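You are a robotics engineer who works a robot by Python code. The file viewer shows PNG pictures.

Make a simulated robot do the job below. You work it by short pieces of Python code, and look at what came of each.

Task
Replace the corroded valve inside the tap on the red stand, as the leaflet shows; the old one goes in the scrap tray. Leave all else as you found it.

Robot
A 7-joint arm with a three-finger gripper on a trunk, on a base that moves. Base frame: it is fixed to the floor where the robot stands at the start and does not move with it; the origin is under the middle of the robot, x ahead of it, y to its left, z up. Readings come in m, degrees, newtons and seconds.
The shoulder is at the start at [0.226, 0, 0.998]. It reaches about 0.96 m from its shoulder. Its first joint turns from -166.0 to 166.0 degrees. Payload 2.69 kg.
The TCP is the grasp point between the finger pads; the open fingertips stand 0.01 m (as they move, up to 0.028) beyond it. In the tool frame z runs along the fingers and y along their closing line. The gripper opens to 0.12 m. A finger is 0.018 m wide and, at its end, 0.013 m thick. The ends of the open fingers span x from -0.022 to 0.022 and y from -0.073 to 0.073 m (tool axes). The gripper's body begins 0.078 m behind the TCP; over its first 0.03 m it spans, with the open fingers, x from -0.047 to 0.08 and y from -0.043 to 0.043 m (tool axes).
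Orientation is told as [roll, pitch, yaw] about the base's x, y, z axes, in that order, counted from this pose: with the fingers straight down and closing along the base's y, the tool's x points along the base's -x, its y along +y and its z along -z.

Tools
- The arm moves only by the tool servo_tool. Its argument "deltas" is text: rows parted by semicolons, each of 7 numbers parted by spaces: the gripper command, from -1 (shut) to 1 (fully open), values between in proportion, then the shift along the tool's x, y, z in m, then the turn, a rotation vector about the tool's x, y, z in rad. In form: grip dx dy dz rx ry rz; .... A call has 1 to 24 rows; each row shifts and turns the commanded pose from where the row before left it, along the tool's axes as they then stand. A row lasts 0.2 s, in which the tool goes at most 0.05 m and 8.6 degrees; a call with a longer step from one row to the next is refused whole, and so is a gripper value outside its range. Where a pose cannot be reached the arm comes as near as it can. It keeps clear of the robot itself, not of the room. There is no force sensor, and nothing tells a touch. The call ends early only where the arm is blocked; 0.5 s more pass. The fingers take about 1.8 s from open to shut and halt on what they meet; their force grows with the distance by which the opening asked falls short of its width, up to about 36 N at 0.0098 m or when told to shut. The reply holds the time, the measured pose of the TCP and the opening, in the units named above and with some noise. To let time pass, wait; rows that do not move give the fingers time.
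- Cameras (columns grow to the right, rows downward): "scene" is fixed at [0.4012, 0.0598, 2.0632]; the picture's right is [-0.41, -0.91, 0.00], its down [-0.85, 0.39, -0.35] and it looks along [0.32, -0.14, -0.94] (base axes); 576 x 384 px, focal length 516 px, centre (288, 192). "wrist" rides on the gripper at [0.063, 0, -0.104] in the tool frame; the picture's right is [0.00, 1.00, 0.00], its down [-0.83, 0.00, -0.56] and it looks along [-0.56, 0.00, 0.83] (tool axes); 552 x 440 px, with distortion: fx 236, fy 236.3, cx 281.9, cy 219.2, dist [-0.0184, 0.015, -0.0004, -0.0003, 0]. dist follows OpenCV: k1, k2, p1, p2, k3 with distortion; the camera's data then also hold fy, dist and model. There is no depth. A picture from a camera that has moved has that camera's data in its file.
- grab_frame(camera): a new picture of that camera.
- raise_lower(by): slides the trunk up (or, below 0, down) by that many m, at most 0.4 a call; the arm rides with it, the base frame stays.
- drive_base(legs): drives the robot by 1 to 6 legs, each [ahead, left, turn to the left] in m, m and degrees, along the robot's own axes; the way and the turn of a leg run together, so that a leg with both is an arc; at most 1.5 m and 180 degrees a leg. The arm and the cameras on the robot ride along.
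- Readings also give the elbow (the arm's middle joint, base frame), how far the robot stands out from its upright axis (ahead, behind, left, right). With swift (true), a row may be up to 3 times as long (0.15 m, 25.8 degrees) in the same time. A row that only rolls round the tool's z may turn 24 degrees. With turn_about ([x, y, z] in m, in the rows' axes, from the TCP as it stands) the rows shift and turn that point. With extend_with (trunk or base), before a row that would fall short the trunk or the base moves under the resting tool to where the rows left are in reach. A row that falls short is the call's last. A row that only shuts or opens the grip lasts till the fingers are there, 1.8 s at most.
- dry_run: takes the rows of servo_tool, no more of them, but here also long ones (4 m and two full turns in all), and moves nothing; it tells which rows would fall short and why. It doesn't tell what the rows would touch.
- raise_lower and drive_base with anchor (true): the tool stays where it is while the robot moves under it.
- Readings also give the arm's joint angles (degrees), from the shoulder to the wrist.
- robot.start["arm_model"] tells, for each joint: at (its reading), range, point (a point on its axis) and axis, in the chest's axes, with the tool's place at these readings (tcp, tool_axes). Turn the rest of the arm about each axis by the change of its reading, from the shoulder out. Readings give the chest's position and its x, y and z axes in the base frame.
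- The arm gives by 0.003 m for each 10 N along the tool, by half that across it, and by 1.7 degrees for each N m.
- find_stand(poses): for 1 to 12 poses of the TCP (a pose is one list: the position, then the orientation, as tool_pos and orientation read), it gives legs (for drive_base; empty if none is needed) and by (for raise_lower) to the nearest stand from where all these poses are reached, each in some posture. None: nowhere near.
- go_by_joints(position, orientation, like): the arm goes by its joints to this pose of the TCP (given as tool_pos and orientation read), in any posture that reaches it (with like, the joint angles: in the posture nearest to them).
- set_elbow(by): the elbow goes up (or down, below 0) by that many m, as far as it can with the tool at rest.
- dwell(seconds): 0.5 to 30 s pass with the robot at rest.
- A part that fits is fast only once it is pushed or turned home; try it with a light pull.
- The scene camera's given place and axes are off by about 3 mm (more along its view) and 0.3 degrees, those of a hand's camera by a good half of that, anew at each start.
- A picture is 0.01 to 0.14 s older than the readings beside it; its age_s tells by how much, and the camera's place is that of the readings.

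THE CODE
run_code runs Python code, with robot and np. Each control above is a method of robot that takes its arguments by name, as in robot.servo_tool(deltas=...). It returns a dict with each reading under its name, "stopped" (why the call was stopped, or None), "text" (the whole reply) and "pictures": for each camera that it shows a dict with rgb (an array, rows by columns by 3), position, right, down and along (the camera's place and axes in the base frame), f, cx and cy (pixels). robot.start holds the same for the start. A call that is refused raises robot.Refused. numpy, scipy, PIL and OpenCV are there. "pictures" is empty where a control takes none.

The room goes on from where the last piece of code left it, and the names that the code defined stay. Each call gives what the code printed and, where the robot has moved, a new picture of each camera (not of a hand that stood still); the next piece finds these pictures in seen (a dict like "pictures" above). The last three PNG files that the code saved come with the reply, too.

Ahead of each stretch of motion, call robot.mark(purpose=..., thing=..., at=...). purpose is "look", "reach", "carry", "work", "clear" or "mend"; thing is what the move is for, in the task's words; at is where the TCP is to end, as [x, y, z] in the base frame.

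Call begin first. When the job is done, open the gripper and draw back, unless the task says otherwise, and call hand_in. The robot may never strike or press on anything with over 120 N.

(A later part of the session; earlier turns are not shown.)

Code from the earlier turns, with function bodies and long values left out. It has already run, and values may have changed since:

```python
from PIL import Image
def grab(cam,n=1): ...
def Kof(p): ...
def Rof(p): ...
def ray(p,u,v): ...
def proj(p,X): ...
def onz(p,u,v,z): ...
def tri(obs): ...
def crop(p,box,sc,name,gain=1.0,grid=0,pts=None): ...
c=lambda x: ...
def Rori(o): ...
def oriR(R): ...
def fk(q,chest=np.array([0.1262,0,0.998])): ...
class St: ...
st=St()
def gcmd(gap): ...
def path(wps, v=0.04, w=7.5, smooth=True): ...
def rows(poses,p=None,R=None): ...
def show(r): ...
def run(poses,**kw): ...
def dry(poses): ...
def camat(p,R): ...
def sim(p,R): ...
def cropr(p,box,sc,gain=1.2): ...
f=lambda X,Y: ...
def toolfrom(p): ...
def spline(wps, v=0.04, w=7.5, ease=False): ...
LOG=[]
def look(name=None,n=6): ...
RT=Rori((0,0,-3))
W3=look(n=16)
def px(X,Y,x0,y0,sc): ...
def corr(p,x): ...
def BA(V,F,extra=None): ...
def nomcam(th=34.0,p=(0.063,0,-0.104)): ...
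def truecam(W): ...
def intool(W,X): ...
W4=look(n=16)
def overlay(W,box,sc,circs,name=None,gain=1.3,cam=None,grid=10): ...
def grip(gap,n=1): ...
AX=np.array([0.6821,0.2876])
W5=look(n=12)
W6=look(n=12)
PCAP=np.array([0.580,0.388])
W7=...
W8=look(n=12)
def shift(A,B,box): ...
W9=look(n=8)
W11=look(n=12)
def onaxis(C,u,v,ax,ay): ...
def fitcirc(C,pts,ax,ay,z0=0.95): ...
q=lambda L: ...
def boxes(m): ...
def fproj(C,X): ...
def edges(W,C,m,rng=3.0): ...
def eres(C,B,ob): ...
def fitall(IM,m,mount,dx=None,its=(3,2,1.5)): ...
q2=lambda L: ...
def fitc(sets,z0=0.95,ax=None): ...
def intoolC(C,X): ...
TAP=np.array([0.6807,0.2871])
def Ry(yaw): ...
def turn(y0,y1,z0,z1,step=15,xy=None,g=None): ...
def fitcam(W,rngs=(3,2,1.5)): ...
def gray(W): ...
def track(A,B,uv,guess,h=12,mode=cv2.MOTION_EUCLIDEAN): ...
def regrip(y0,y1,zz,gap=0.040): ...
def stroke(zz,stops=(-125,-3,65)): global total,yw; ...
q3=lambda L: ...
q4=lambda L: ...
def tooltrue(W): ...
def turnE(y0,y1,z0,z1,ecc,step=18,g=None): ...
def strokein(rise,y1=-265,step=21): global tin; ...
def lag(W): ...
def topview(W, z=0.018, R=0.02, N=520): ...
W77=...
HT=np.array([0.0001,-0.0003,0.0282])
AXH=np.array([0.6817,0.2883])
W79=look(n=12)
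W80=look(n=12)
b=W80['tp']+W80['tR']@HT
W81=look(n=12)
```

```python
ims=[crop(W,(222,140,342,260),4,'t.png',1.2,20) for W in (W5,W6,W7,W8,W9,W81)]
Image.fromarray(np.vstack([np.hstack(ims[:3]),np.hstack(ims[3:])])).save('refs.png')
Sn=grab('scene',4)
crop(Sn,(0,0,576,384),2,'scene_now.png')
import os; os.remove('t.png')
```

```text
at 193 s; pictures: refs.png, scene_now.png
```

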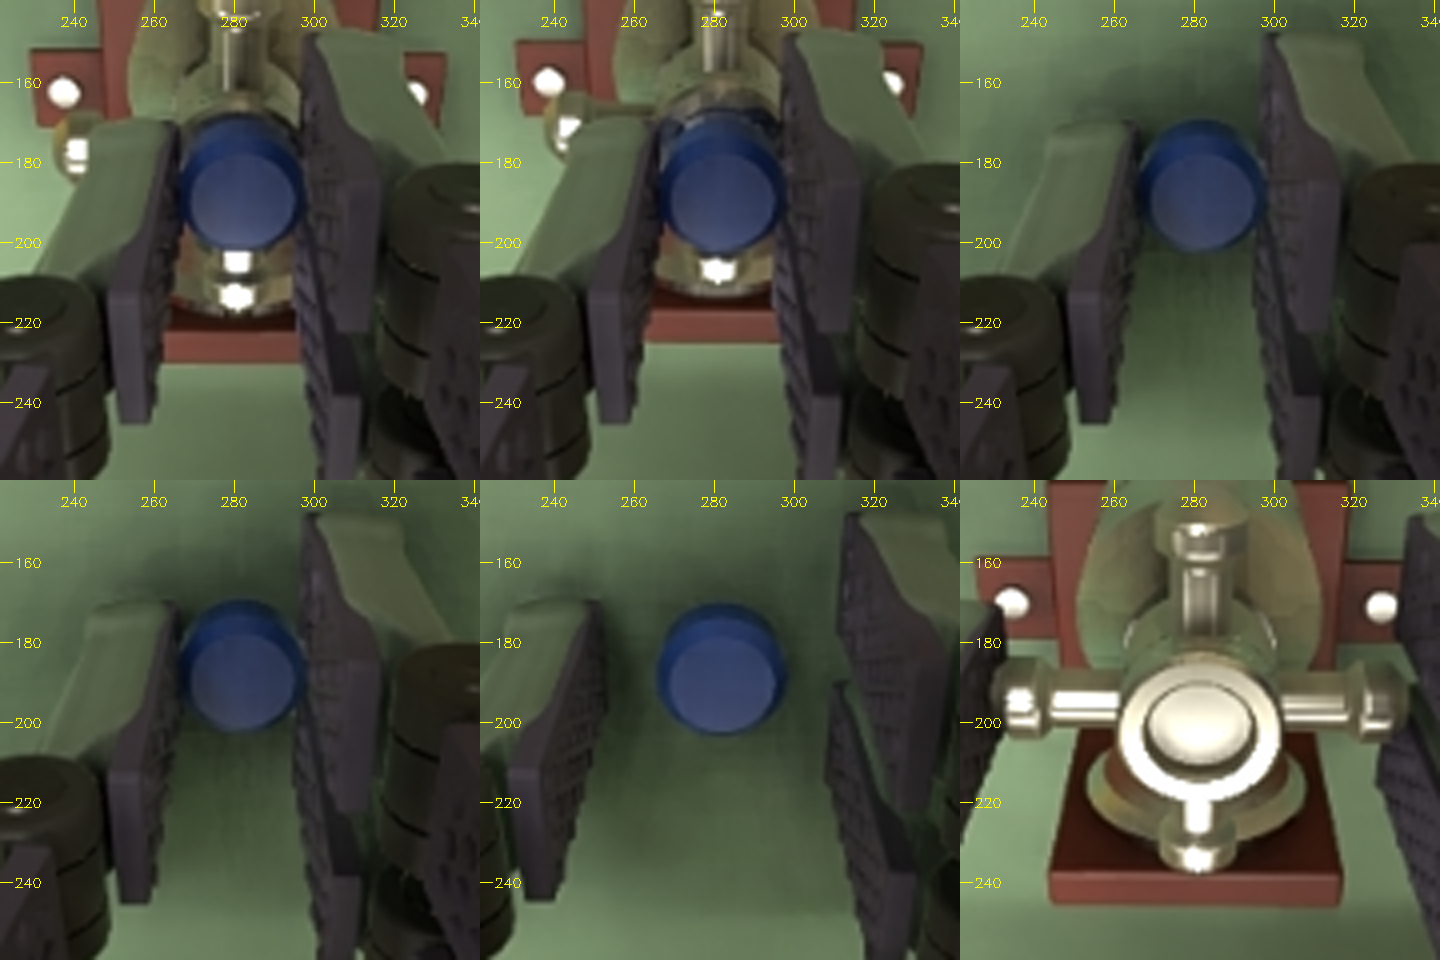

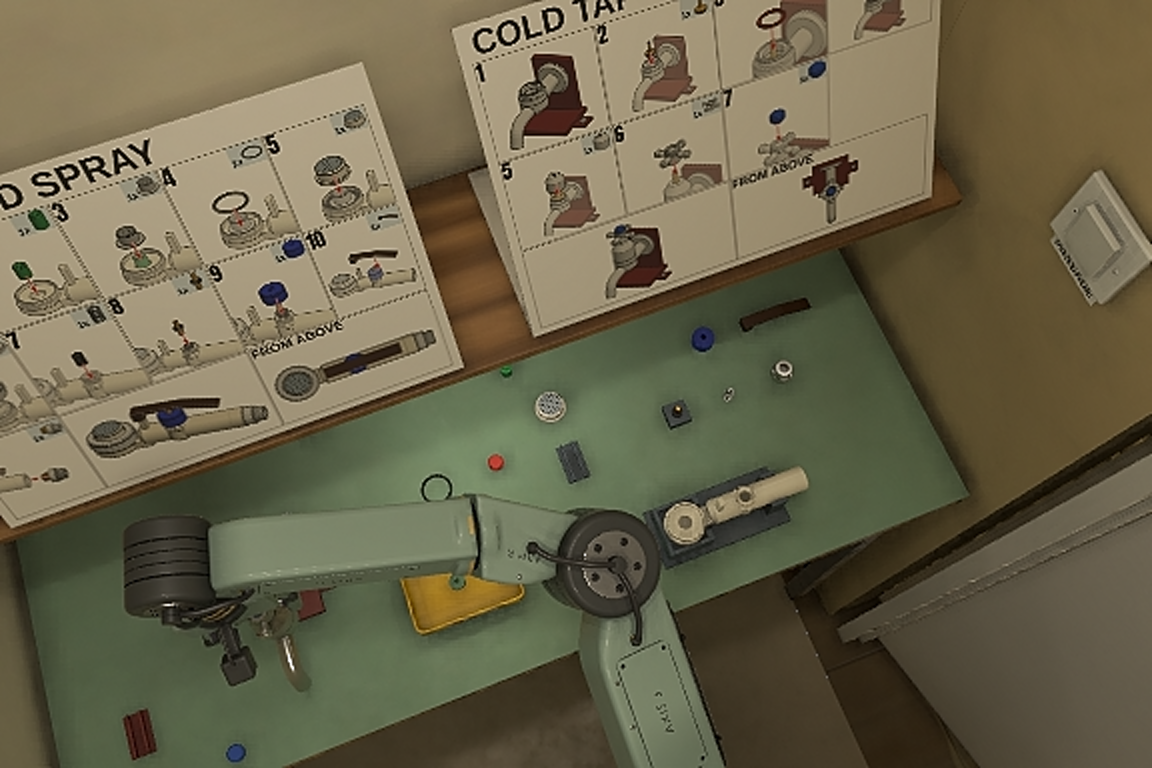

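```python
robot.mark(purpose='clear',thing='cross handle',at=[float(AXH[0]),float(AXH[1]),1.04])
g=gcmd(0.076)
run([(np.r_[AXH,1.0037],RT,st.g),(np.r_[AXH,1.0037],RT,g)]+[(np.r_[AXH,1.0037],RT,g),(np.r_[AXH,1.018],RT,g),(np.r_[AXH,1.04],RT,g)])
robot.mark(purpose='reach',thing='blue cap',at=[float(PCAP[0]),float(PCAP[1]),0.8815])
g=gcmd(0.034)
run(spline([((0.635,0.365,1.03),RT,g),(np.r_[PCAP,0.95],RT,g),(np.r_[PCAP,0.897],RT,g)],v=0.04))
W82=look()
ims=[crop(W,(202,120,362,280),4,'a.png',1.2,20) for W in (W9,W82)]
Image.fromarray(np.hstack(ims)).save('a.png')
print(np.array(W82['position'])-W9['position'])
```

```text
t 195.2 pos [0.6801, 0.2893, 1.0398] ori [0.0, 0.0, -2.7] gap 0.0754 | err mm [-1.6  1.  -0.2] stopped None
  q [10.2, 112.0, -73.3, 77.9, -70.8, 109.7, -102.8] elbow [0.5586, -0.0284, 1.1399] trunk [-0.575, 0.038]
t 197.1 pos [0.5783, 0.3895, 0.8954] ori [0.1, 0.0, -2.9] gap 0.0339 | err mm [-1.7  1.5 -1.6] stopped None
  q [0.9, 103.4, -82.9, 94.3, -76.0, 95.8, -82.1] elbow [0.577, 0.0315, 1.0869] trunk [-0.575, 0.038]
LOG 97 camtool [0.5796 0.3886 0.8972] [ 0.1222 -0.1442 -2.6145] cmd [0.58  0.388 0.897] [ 0.  0. -3.] fk [0.5789 0.3899 0.8956]
[0.0002 0.0016 0.0146]
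at 197 s; pictures: scene, wrist, a.png
```

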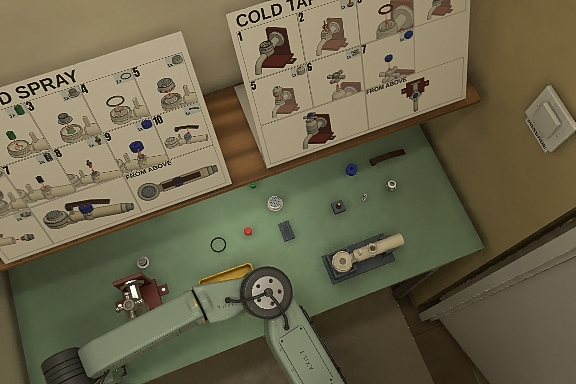

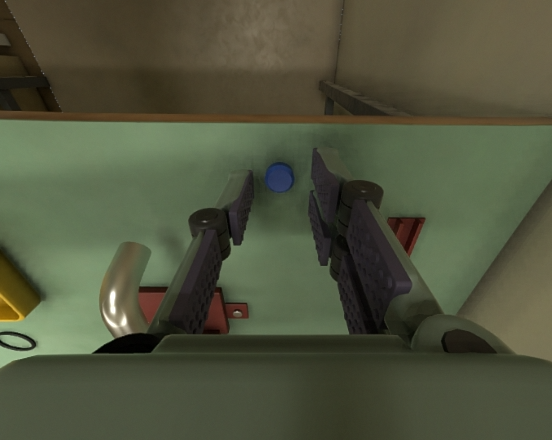

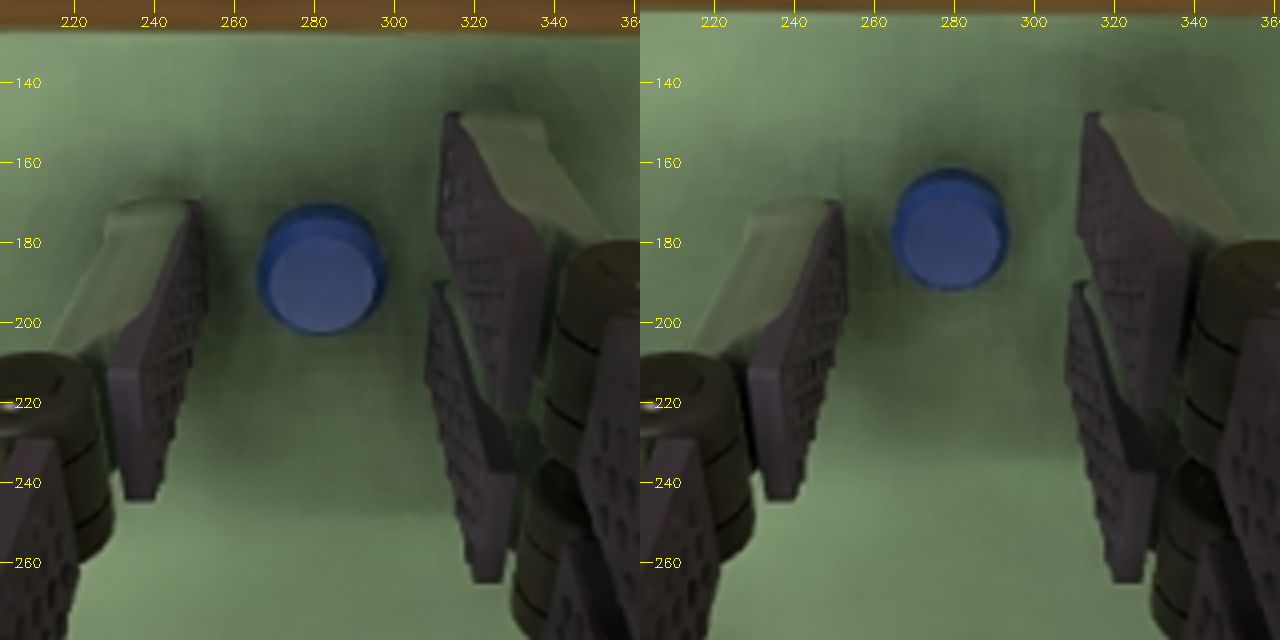

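```python
PC2=np.array([0.5802,0.3870])
run(path([(np.r_[PC2,0.8828],RT,st.g)],v=0.008))
W83=look()
ims=[crop(W,(202,120,362,280),4,'a.png',1.2,20) for W in (W9,W83)]
Image.fromarray(np.hstack(ims)).save('a.png')
print(np.array(W83['position'])-W9['position'], shift(W9,W83,(262,166,302,206)), shift(W5,W9,(270,172,294,200)), shift(W5,W83,(270,172,294,200)))
```

```text
t 197.8 pos [0.5786, 0.3878, 0.8812] ori [0.1, 0.0, -2.9] gap 0.0339 | err mm [-1.6  0.8 -1.6] stopped None
  q [1.3, 102.4, -83.9, 95.4, -77.0, 94.6, -81.8] elbow [0.5793, 0.0265, 1.0804] trunk [-0.575, 0.038]
LOG 98 camtool [0.5786 0.3878 0.8823] [ 0.165  -0.1083 -2.6146] cmd [0.5802 0.387  0.8828] [ 0.  0. -3.] fk [0.5786 0.3887 0.8813]
[-0.0007  0.0007 -0.0002] (array([ 0.3014, -0.4789], dtype=float32), 0.982) (array([0.2886, 0.5092], dtype=float32), 0.822) (array([0.5548, 0.0203], dtype=float32), 0.813)
at 198 s; pictures: scene, wrist, a.png
```

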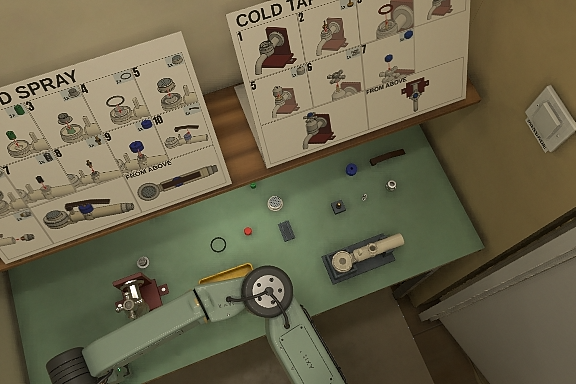

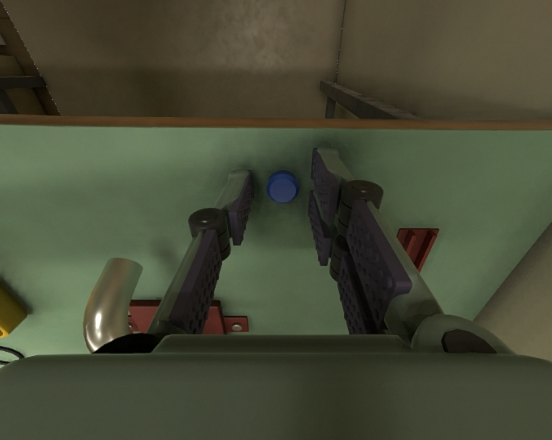

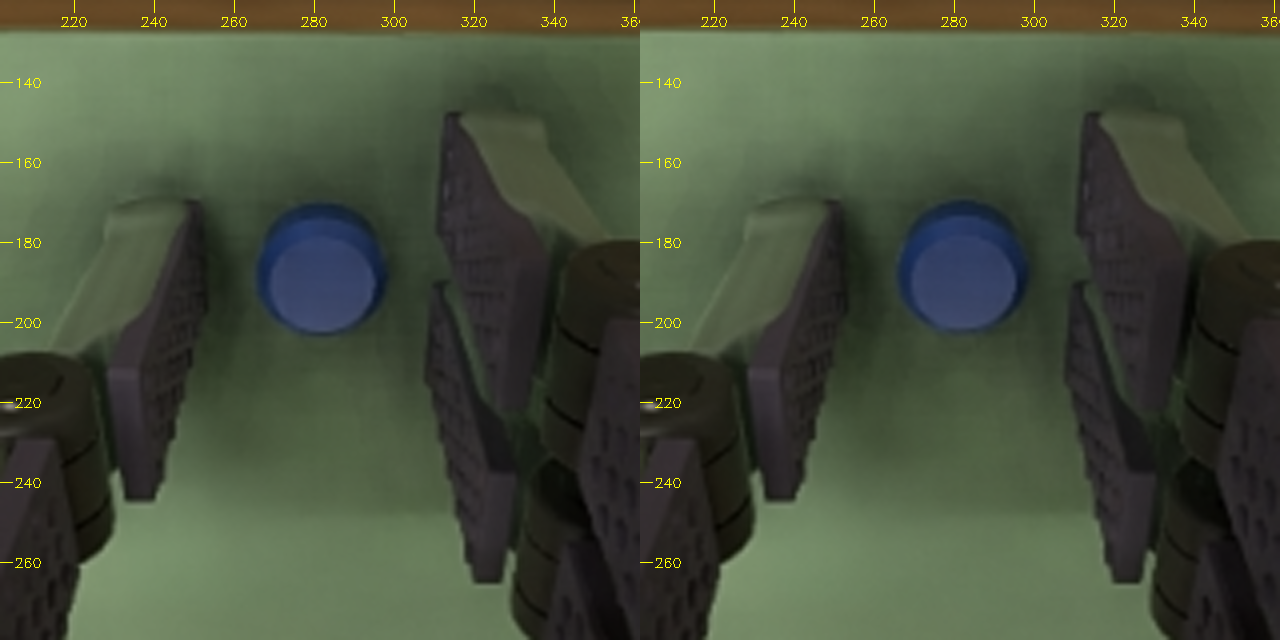

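```python
g=gcmd(0.009)
run([(st.p,RT,g),(st.p,RT,g)])
W84=look()
ims=[crop(W,(222,140,342,260),5,'a.png',1.2,20) for W in (W7,W84)]
Image.fromarray(np.hstack(ims)).save('a.png')
print(shift(W7,W84,(268,168,296,204)), shift(W5,W84,(270,172,294,200)))
```

```text
t 199.0 pos [0.5786, 0.3877, 0.8817] ori [0.1, 0.0, -2.9] gap 0.0185 | err mm [-1.6  0.7 -1.1] stopped None
  q [1.3, 102.4, -83.9, 95.4, -77.0, 94.7, -81.8] elbow [0.5767, 0.0258, 1.0788] trunk [-0.575, 0.038]
LOG 99 camtool [0.5794 0.3864 0.8835] [ 0.1804 -0.1158 -2.6432] cmd [0.5802 0.387  0.8828] [ 0.  0. -3.] fk [0.5786 0.3883 0.8813]
(array([0.0595, 0.4448], dtype=float32), 0.98) (array([0.4798, 0.3362], dtype=float32), 0.896)
at 199 s; pictures: scene, wrist, a.png
```

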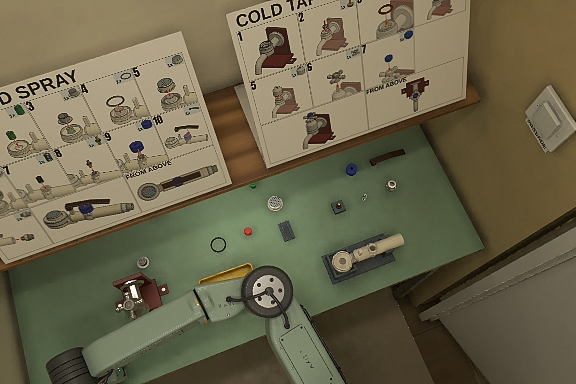

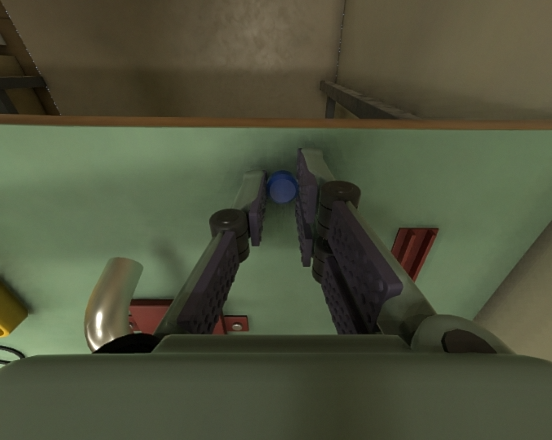

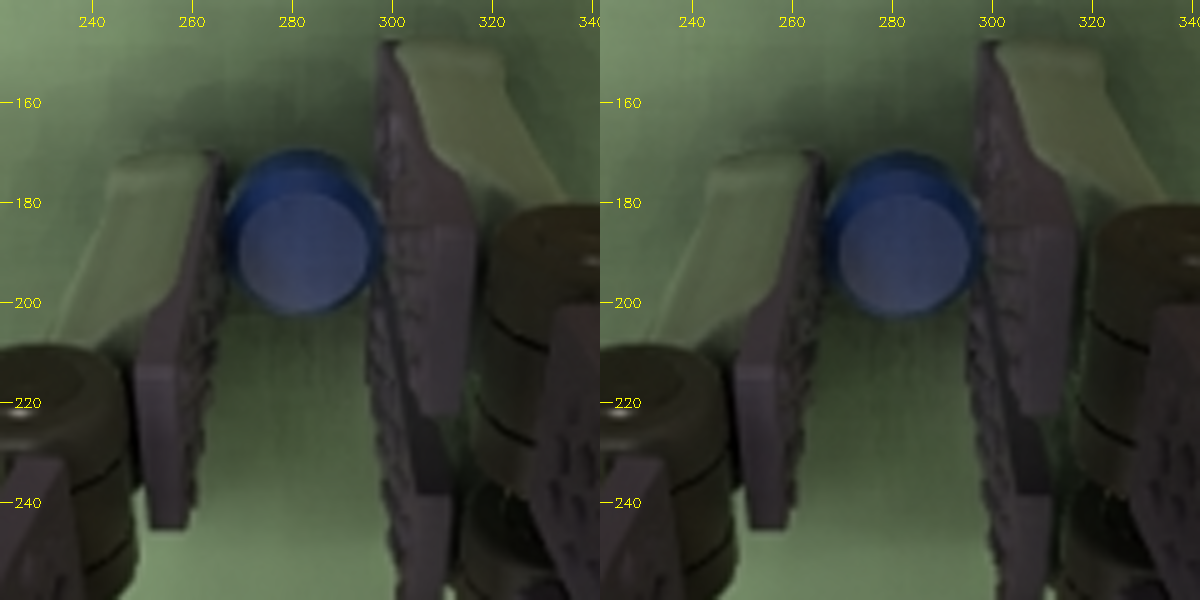

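```python
robot.mark(purpose='carry',thing='blue cap',at=[float(AX[0]),float(AX[1]),1.0255])
g=st.g
run(spline([(np.r_[PC2,0.93],RT,g),((0.60,0.378,1.01),RT,g),((0.655,0.315,1.048),RT,g),(np.r_[AX,1.046],RT,g)],v=0.04)+[(np.r_[AX,1.039],RT,g),(np.r_[AX,1.034],RT,g)])
W85=look(); fitcam(W85); fitcam(W6); fitcam(W5)
ims=[crop(W,(222,140,342,260),5,'a.png',1.2,20) for W in (W6,W85)]
Image.fromarray(np.hstack(ims)).save('a.png')
print('cap',shift(W6,W85,(270,172,294,200)),'hub',shift(W6,W85,(268,203,296,218)),'stand',shift(W6,W85,(226,146,250,170)))
for W in (W5,W6,W85): print(intoolC(W['C'],np.r_[TAP,0.996]))
```

```text
t 201.2 pos [0.6797, 0.2862, 1.0331] ori [0.1, 0.0, -2.9] gap 0.0185 | err mm [-2.4 -1.4 -0.9] stopped None
  q [10.6, 111.2, -73.3, 78.7, -71.3, 109.4, -102.6] elbow [0.5588, -0.0261, 1.1376] trunk [-0.575, 0.038]
LOG 100 camtool [0.6824 0.2863 1.0348] [ 0.153  -0.0792 -2.6682] cmd [0.6821 0.2876 1.034 ] [ 0.  0. -3.] fk [0.6807 0.2881 1.0329]
fitcam n 79 d [-0.3119 -1.3055  0.3258] tool [0.6808 0.286  1.0324] [ 0.2601 -0.1074 -2.6718]
fitcam n 78 d [ 1.1363 -0.2081 -0.022 ] tool [0.6815 0.2874 1.033 ] [ 0.0435 -0.1609 -2.7216]
fitcam n 79 d [-0.483  -0.0574  0.4664] tool [0.6818 0.2877 1.0245] [ 0.0092 -0.0569 -2.7058]
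cap (array([-0.0103,  0.497 ], dtype=float32), 0.971) hub (array([1.3177, 1.1575], dtype=float32), 0.98) stand (array([0.5651, 0.7277], dtype=float32), 0.981)
[ 0.0011 -0.0006  0.0285]
[ 0.0009 -0.0004  0.037 ]
[0.0002 0.0009 0.0364]
at 201 s; pictures: scene, wrist, a.png
```

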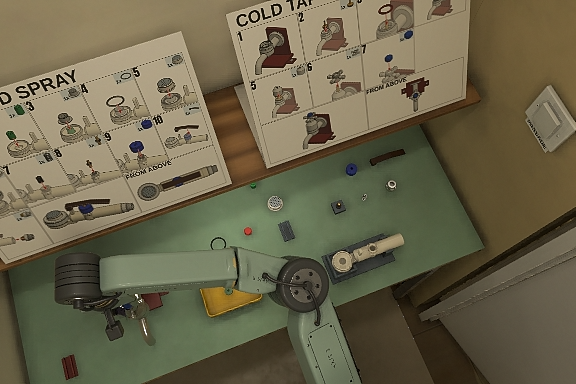

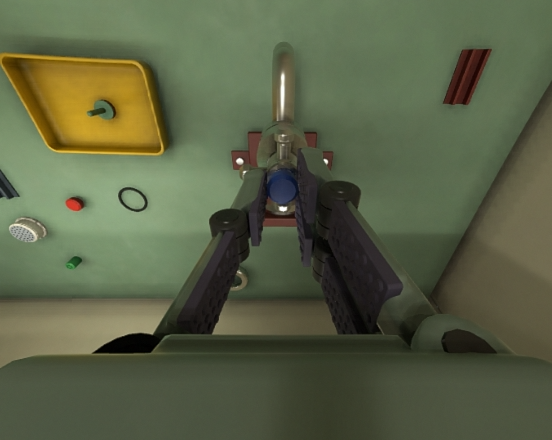

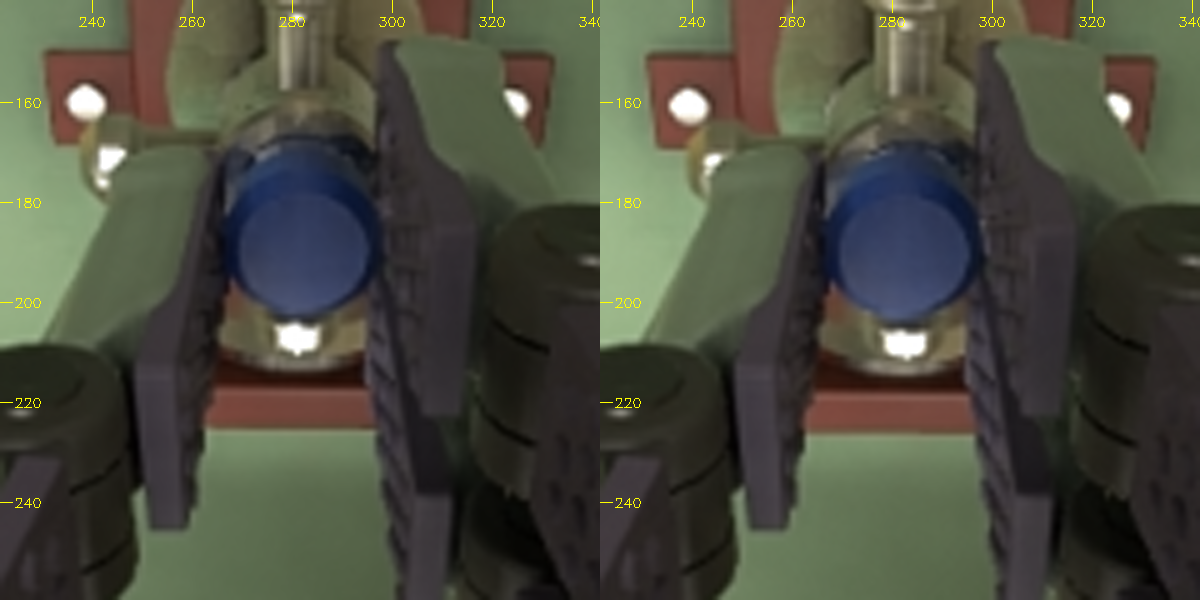

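```python
AXC=np.array([0.6826,0.2887])
run([(np.r_[AXC,1.0295],RT,st.g)])
W86=look(); fitcam(W86)
ims=[crop(W,(222,140,342,260),5,'a.png',1.2,20) for W in (W5,W86,W6)]
Image.fromarray(np.hstack(ims)).save('a.png')
print('cap',shift(W5,W86,(270,172,294,200)),'hub6',shift(W6,W86,(268,203,296,218)),'hub5',shift(W5,W86,(268,209,296,222)))
for W in (W5,W6,W86): print(intoolC(W['C'],np.r_[TAP,0.996]))
```

```text
t 201.9 pos [0.6815, 0.288, 1.0286] ori [0.1, 0.0, -2.9] gap 0.0185 | err mm [-1.1 -0.7 -0.9] stopped None
  q [10.6, 110.8, -73.5, 79.0, -71.5, 109.1, -102.5] elbow [0.5584, -0.0269, 1.136] trunk [-0.575, 0.038]
LOG 101 camtool [0.6836 0.2867 1.03  ] [ 0.1059 -0.0636 -2.6822] cmd [0.6826 0.2887 1.0295] [ 0.  0. -3.] fk [0.6811 0.289  1.0284]
fitcam n 78 d [ 0.1849 -0.9217 -0.6692] tool [0.6817 0.287  1.0286] [ 0.2094 -0.0576 -2.6319]
cap (array([0.1707, 0.6371], dtype=float32), 0.963) hub6 (array([0.1187, 3.4869], dtype=float32), 0.977) hub5 (array([ 0.4815, -2.6436], dtype=float32), 0.97)
[ 0.0011 -0.0006  0.0285]
[ 0.0009 -0.0004  0.037 ]
[ 0.0011 -0.      0.0326]
at 202 s; pictures: scene, wrist, a.png
```

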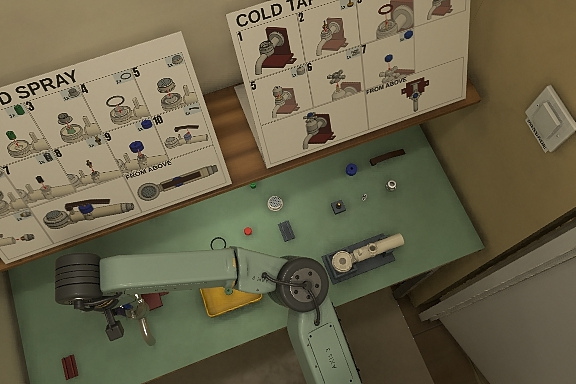

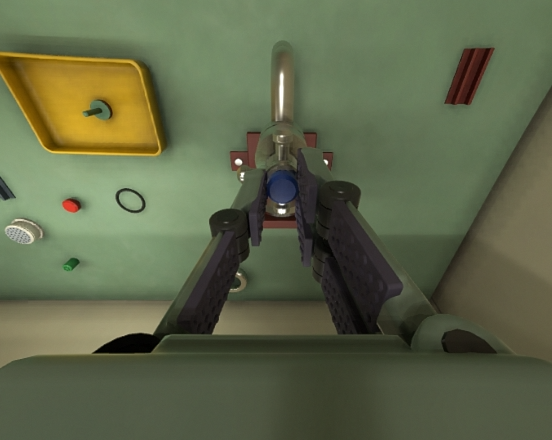

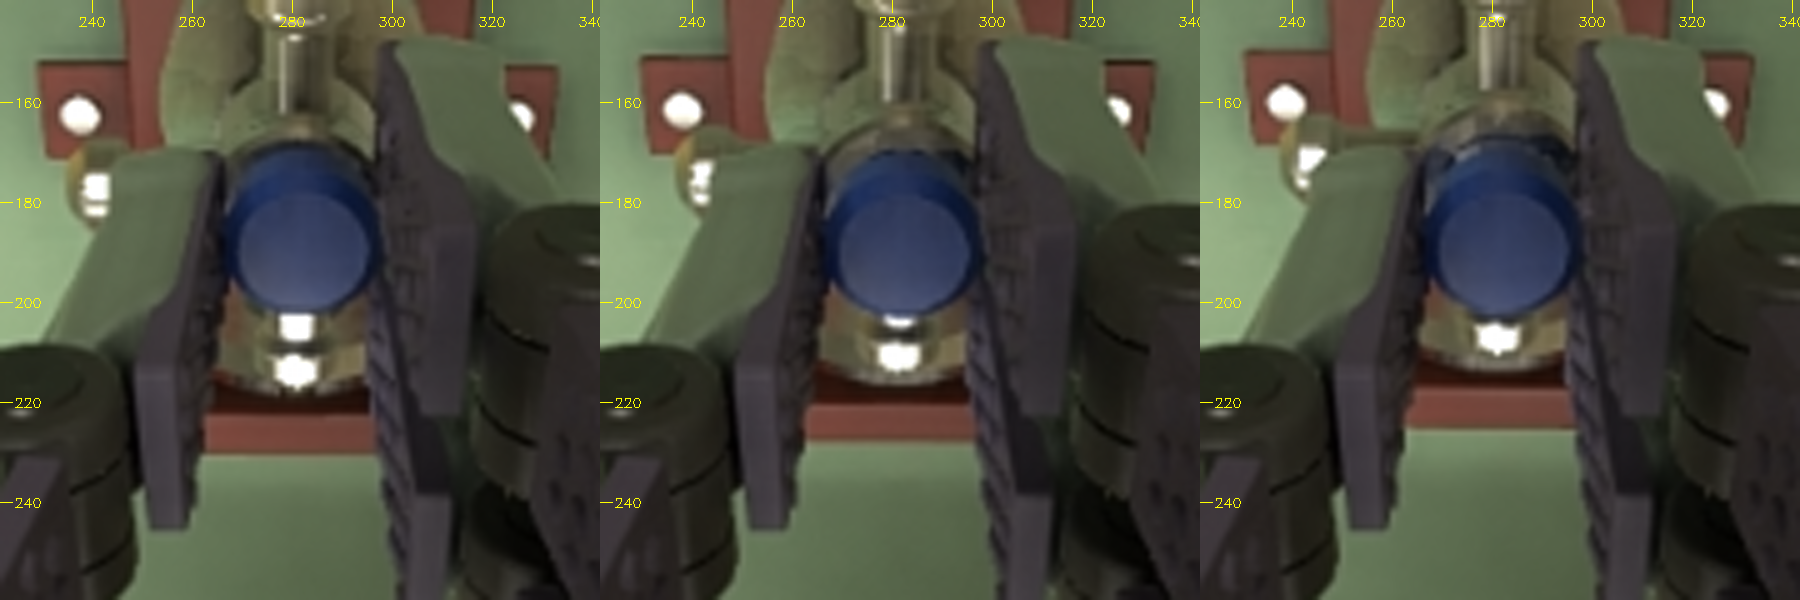

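```python
AXC=np.array([0.6825,0.2888])
run([(np.r_[AXC,1.0272],RT,st.g),(np.r_[AXC,1.0255],RT,st.g)])
robot.mark(purpose='work',thing='blue cap',at=[float(AXC[0]),float(AXC[1]),1.021])
run([(np.r_[AXC,1.0235],RT,st.g),(np.r_[AXC,1.0215],RT,st.g),(np.r_[AXC,1.020],RT,st.g)])
W87=look(); fitcam(W87)
ims=[crop(W,(222,140,342,260),5,'a.png',1.2,20) for W in (W5,W87)]
Image.fromarray(np.hstack(ims)).save('a.png')
print('cap',shift(W5,W87,(270,172,294,200)),'hub5',shift(W5,W87,(268,203,296,222)))
for W in (W5,W87): print(intoolC(W['C'],np.r_[TAP,0.996]))
```

```text
t 202.7 pos [0.6802, 0.2883, 1.0241] ori [0.1, 0.0, -2.9] gap 0.0185 | err mm [-2.3 -0.5 -1.4] stopped None
  q [10.8, 110.5, -73.7, 79.6, -71.7, 108.7, -102.2] elbow [0.5599, -0.028, 1.1334] trunk [-0.575, 0.038]
t 203.5 pos [0.6804, 0.2881, 1.0238] ori [0.1, -0.3, -3.0] gap 0.0185 | err mm [-2.1 -0.7  3.8] stopped None
  q [10.9, 110.4, -73.7, 79.8, -71.9, 108.5, -102.2] elbow [0.5599, -0.0304, 1.1316] trunk [-0.575, 0.038]
LOG 102 camtool [0.6823 0.288  1.026 ] [ 0.2383 -0.3353 -2.7356] cmd [0.6825 0.2888 1.02  ] [ 0.  0. -3.] fk [0.6806 0.2874 1.0238]
fitcam n 78 d [-0.9684 -0.5153  0.2552] tool [0.6813 0.287  1.0241] [ 0.3154 -0.3493 -2.6881]
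cap (array([0.0246, 0.5169], dtype=float32), 0.988) hub5 (array([0.2756, 0.6782], dtype=float32), 0.987)
[ 0.0011 -0.0006  0.0285]
[ 0.0007 -0.0001  0.0281]
at 204 s; pictures: scene, wrist, a.png
```

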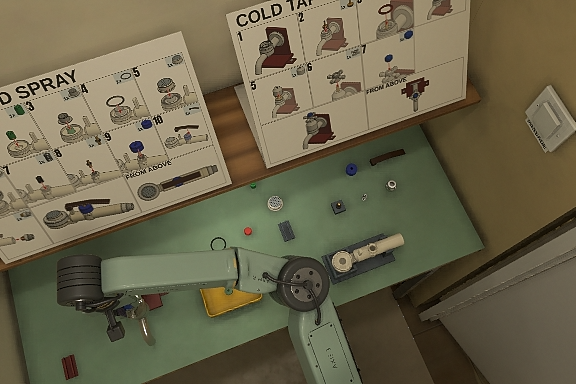

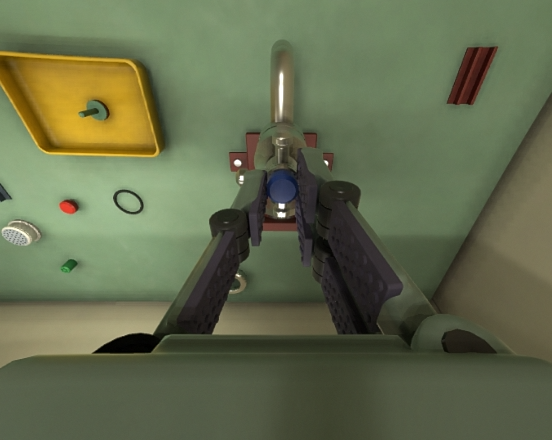

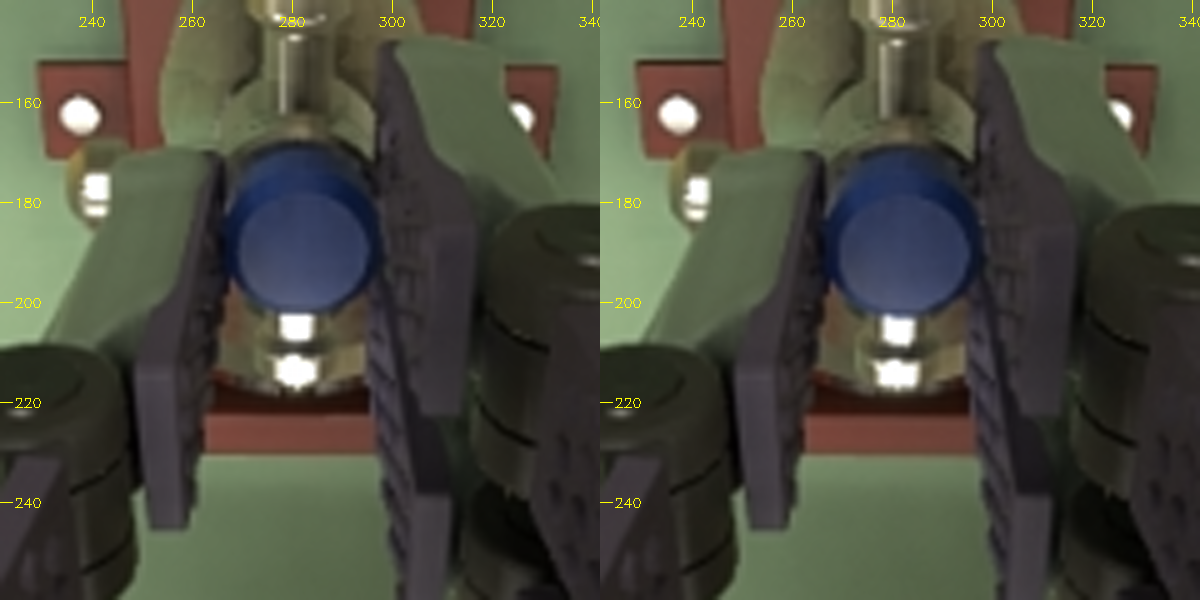

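```python
run([(np.r_[AXC,1.0185],RT,st.g),(np.r_[AXC,1.0185],RT,st.g),(np.r_[AXC,1.022],RT,st.g),(np.r_[AXC,1.025],RT,st.g),(np.r_[AXC,1.0272],RT,st.g)])
W88=look(); fitcam(W88)
ims=[crop(W,(222,140,342,260),5,'a.png',1.2,20) for W in (W5,W87,W88)]
Image.fromarray(np.hstack(ims)).save('a.png')
print('cap',shift(W87,W88,(270,172,294,200)),'hub',shift(W87,W88,(268,203,296,222)))
for W in (W5,W87,W88): print(intoolC(W['C'],np.r_[TAP,0.996]))
```

```text
t 205.0 pos [0.6809, 0.2881, 1.0261] ori [0.1, 0.0, -2.9] gap 0.0185 | err mm [-1.6 -0.7 -1.1] stopped None
  q [10.8, 110.6, -73.6, 79.5, -71.6, 108.8, -102.3] elbow [0.5571, -0.0261, 1.1373] trunk [-0.575, 0.038]
LOG 103 camtool [0.6808 0.2861 1.0268] [ 0.0844 -0.1166 -2.545 ] cmd [0.6825 0.2888 1.0272] [ 0.  0. -3.] fk [0.6803 0.2875 1.0259]
fitcam n 78 d [0.8984 0.3508 0.5987] tool [0.6808 0.287  1.0252] [ 0.2493 -0.1488 -2.6147]
cap (array([-0.0277,  0.0887], dtype=float32), 0.991) hub (array([ 0.1451, -0.1544], dtype=float32), 0.993)
[ 0.0011 -0.0006  0.0285]
[ 0.0007 -0.0001  0.0281]
[ 0.0002 -0.      0.0292]
at 205 s; pictures: scene, wrist, a.png
```

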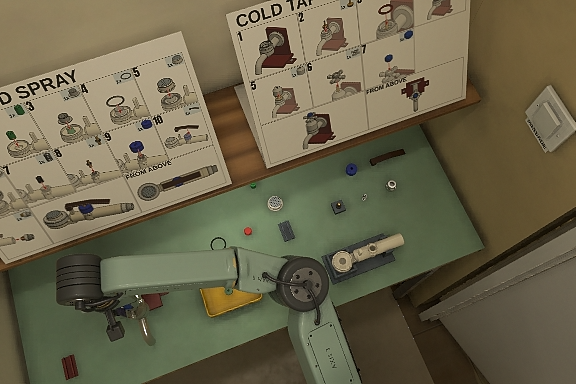

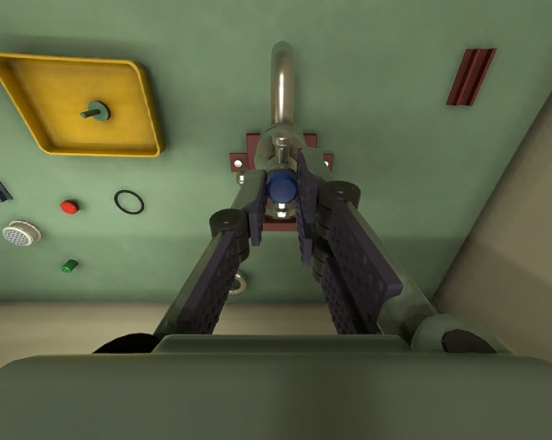

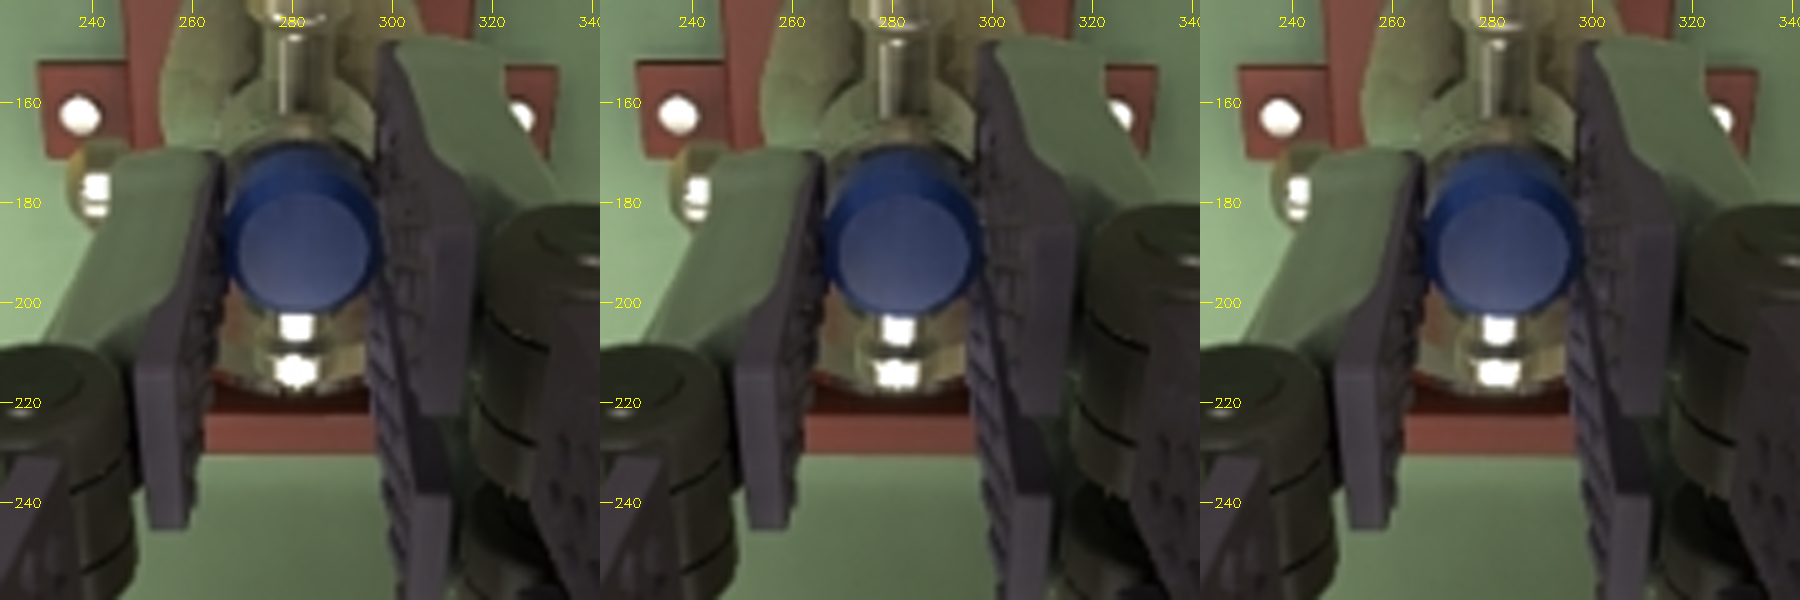

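```python
run([(np.r_[AXC,1.0292],RT,st.g)])
W89=look(n=10); fitcam(W89)
ims=[crop(W,(222,140,342,260),5,'a.png',1.2,20) for W in (W5,W89,W86)]
Image.fromarray(np.hstack(ims)).save('a.png')
print('cap',shift(W88,W89,(270,172,294,200)),'hub',shift(W88,W89,(268,203,296,222)))
for W in (W5,W87,W88,W89,W86): print(intoolC(W['C'],np.r_[TAP,0.996]))
```

```text
t 205.5 pos [0.6806, 0.2883, 1.0275] ori [0.1, 0.1, -2.9] gap 0.0185 | err mm [-1.9 -0.5 -1.7] stopped None
  q [10.7, 110.8, -73.5, 79.2, -71.5, 109.0, -102.4] elbow [0.5623, -0.0308, 1.1343] trunk [-0.575, 0.038]
LOG 104 camtool [0.6822 0.2866 1.0285] [ 0.0993 -0.0286 -2.6632] cmd [0.6825 0.2888 1.0292] [ 0.  0. -3.] fk [0.6802 0.2875 1.0285]
fitcam n 77 d [ 0.6167 -0.1843 -0.8236] tool [0.6809 0.2872 1.0277] [ 0.2302 -0.0455 -2.6356]
cap (array([0.125 , 0.1403], dtype=float32), 0.98) hub (array([-0.1107, -1.7469], dtype=float32), 0.918)
[ 0.0011 -0.0006  0.0285]
[ 0.0007 -0.0001  0.0281]
[ 0.0002 -0.      0.0292]
[ 0.0003 -0.0002  0.0317]
[ 0.0011 -0.      0.0326]
at 205 s; pictures: scene, wrist, a.png
```

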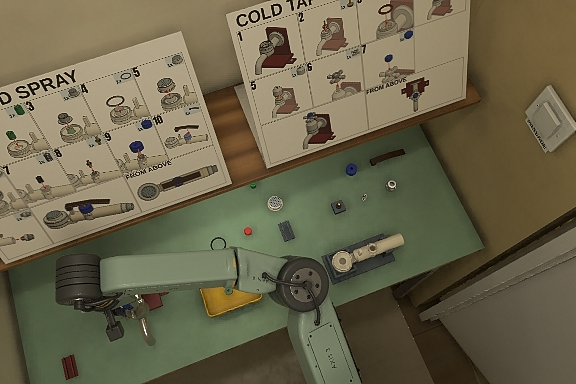

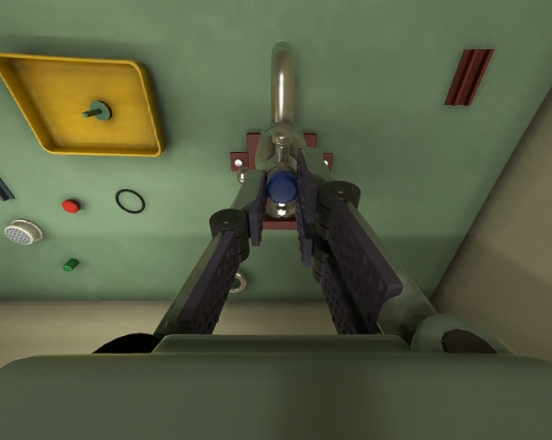

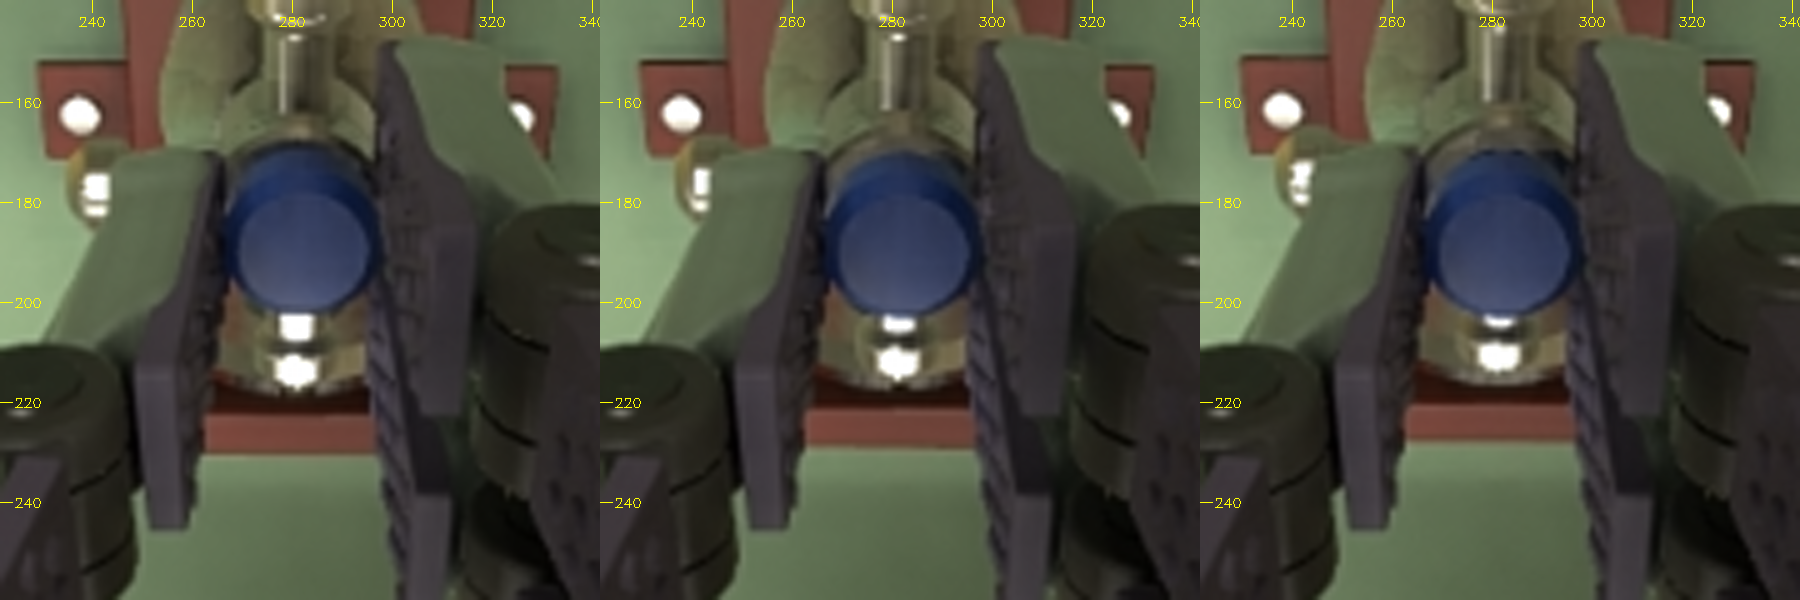

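```python
robot.mark(purpose='mend',thing='blue cap',at=[float(AXC[0]),float(AXC[1]),1.0275])
AXC=np.array([0.6828,0.2888])
gc=st.g; go=gcmd(0.025)
run([(np.r_[AXC,1.027],RT,gc),(np.r_[AXC,1.0248],RT,gc),(np.r_[AXC,1.0248],RT,gc),(np.r_[AXC,1.0248],RT,go),(np.r_[AXC,1.028],RT,go)])
W90=look(n=10); fitcam(W90)
ims=[crop(W,(222,140,342,260),5,'a.png',1.2,20) for W in (W4,W5,W90)]
Image.fromarray(np.hstack(ims)).save('a.png')
print('cap',shift(W5,W90,(270,172,294,200)),'hub',shift(W5,W90,(268,203,296,222)))
for W in (W5,W90): print(intoolC(W['C'],np.r_[TAP,0.996]))
```

```text
t 207.0 pos [0.6805, 0.2877, 1.0263] ori [0.1, 0.0, -2.9] gap 0.0249 | err mm [-2.3 -1.1 -1.7] stopped None
  q [10.6, 110.7, -73.7, 79.1, -71.6, 108.9, -102.4] elbow [0.5617, -0.0265, 1.1343] trunk [-0.575, 0.038]
LOG 105 camtool [0.6824 0.2878 1.0276] [ 0.0691  0.0095 -2.5659] cmd [0.6828 0.2888 1.028 ] [ 0.  0. -3.] fk [0.681  0.288  1.0268]
fitcam n 73 d [-0.1193 -0.0216 -0.0333] tool [0.6818 0.2876 1.0262] [ 0.2064 -0.0297 -2.6145]
cap (array([-0.4245, -1.3343], dtype=float32), 0.951) hub (array([-0.3438, -1.3393], dtype=float32), 0.981)
[ 0.0011 -0.0006  0.0285]
[ 0.001  -0.0007  0.0302]
at 207 s; pictures: scene, wrist, a.png
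```

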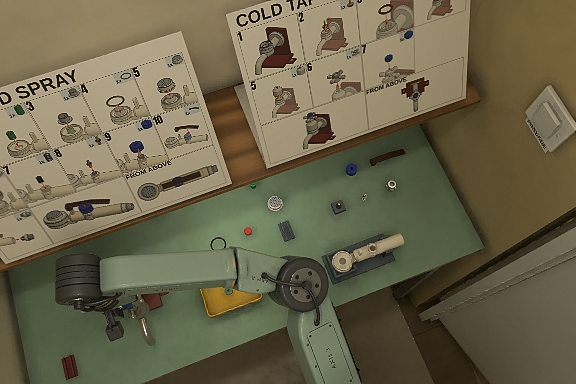

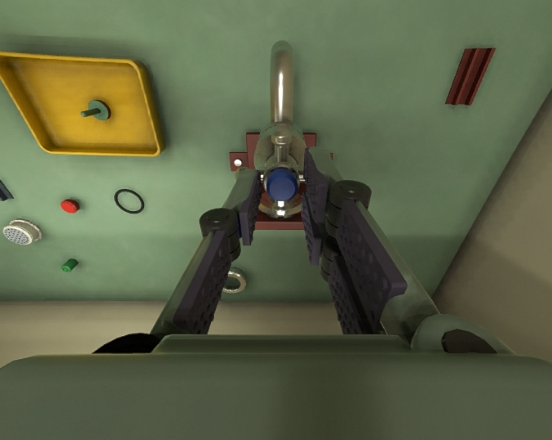

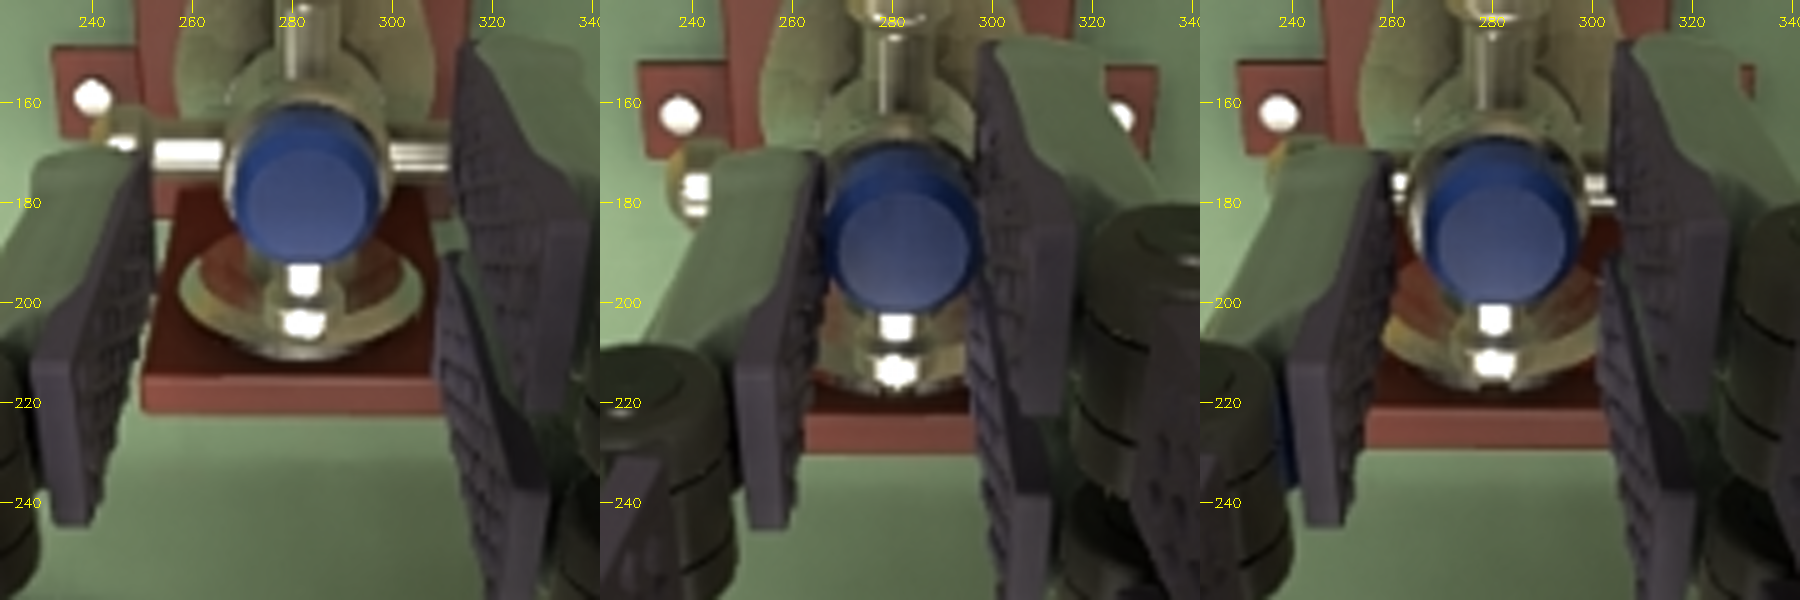

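```python
gc=gcmd(0.008)
run([(np.r_[AXC,1.028],RT,gc),(np.r_[AXC,1.028],RT,gc)])
W91=look(n=10); fitcam(W91)
robot.mark(purpose='work',thing='blue cap',at=[float(AXC[0]),float(AXC[1]),1.0215])
run([(np.r_[AXC,1.0255],RT,gc),(np.r_[AXC,1.023],RT,gc),(np.r_[AXC,1.021],RT,gc),(np.r_[AXC,1.021],RT,gc)])
W92=look(n=10); fitcam(W92)
ims=[crop(W,(222,140,342,260),5,'a.png',1.2,20) for W in (W5,W91,W92)]
Image.fromarray(np.hstack(ims)).save('a.png')
for W in (W91,W92): print('cap',shift(W5,W,(270,172,294,200)),'hub',shift(W5,W,(268,203,296,222)))
for W in (W5,W91,W92): print(intoolC(W['C'],np.r_[TAP,0.996]))
crop(W3,(0,0,552,440),2,'w3.png',1.2)
```

```text
t 207.9 pos [0.6805, 0.2877, 1.0262] ori [0.1, 0.0, -2.9] gap 0.0182 | err mm [-2.3 -1.1 -1.8] stopped None
  q [10.6, 110.7, -73.7, 79.1, -71.6, 108.9, -102.4] elbow [0.5617, -0.0265, 1.1343] trunk [-0.575, 0.038]
LOG 106 camtool [0.6824 0.2879 1.0276] [ 0.0608  0.0134 -2.5674] cmd [0.6828 0.2888 1.028 ] [ 0.  0. -3.] fk [0.6811 0.288  1.0268]
fitcam n 78 d [-0.2362  0.039  -0.0513] tool [0.6818 0.2876 1.0263] [ 0.1969 -0.0225 -2.6182]
t 208.8 pos [0.6811, 0.2872, 1.0263] ori [0.4, -0.3, -2.9] gap 0.0182 | err mm [-1.7 -1.6  5.3] stopped None
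  q [10.9, 110.5, -73.5, 79.7, -71.8, 108.5, -102.3] elbow [0.5612, -0.0313, 1.1322] trunk [-0.575, 0.038]
LOG 107 camtool [0.6814 0.2864 1.0276] [ 0.3106 -0.357  -2.6145] cmd [0.6828 0.2888 1.021 ] [ 0.  0. -3.] fk [0.6802 0.2878 1.0259]
fitcam n 78 d [0.5772 0.2868 0.1735] tool [0.6812 0.2869 1.0263] [ 0.4746 -0.4001 -2.6606]
cap (array([ 0.1063, -1.2448], dtype=float32), 0.979) hub (array([-0.3191, -1.2813], dtype=float32), 0.985)
cap (array([ 0.0669, -1.2731], dtype=float32), 0.981) hub (array([ 0.3887, -1.2282], dtype=float32), 0.985)
[ 0.0011 -0.0006  0.0285]
[ 0.0011 -0.0006  0.0303]
[ 0.0007 -0.0001  0.0303]
at 209 s; pictures: scene, wrist, a.png, w3.png
```

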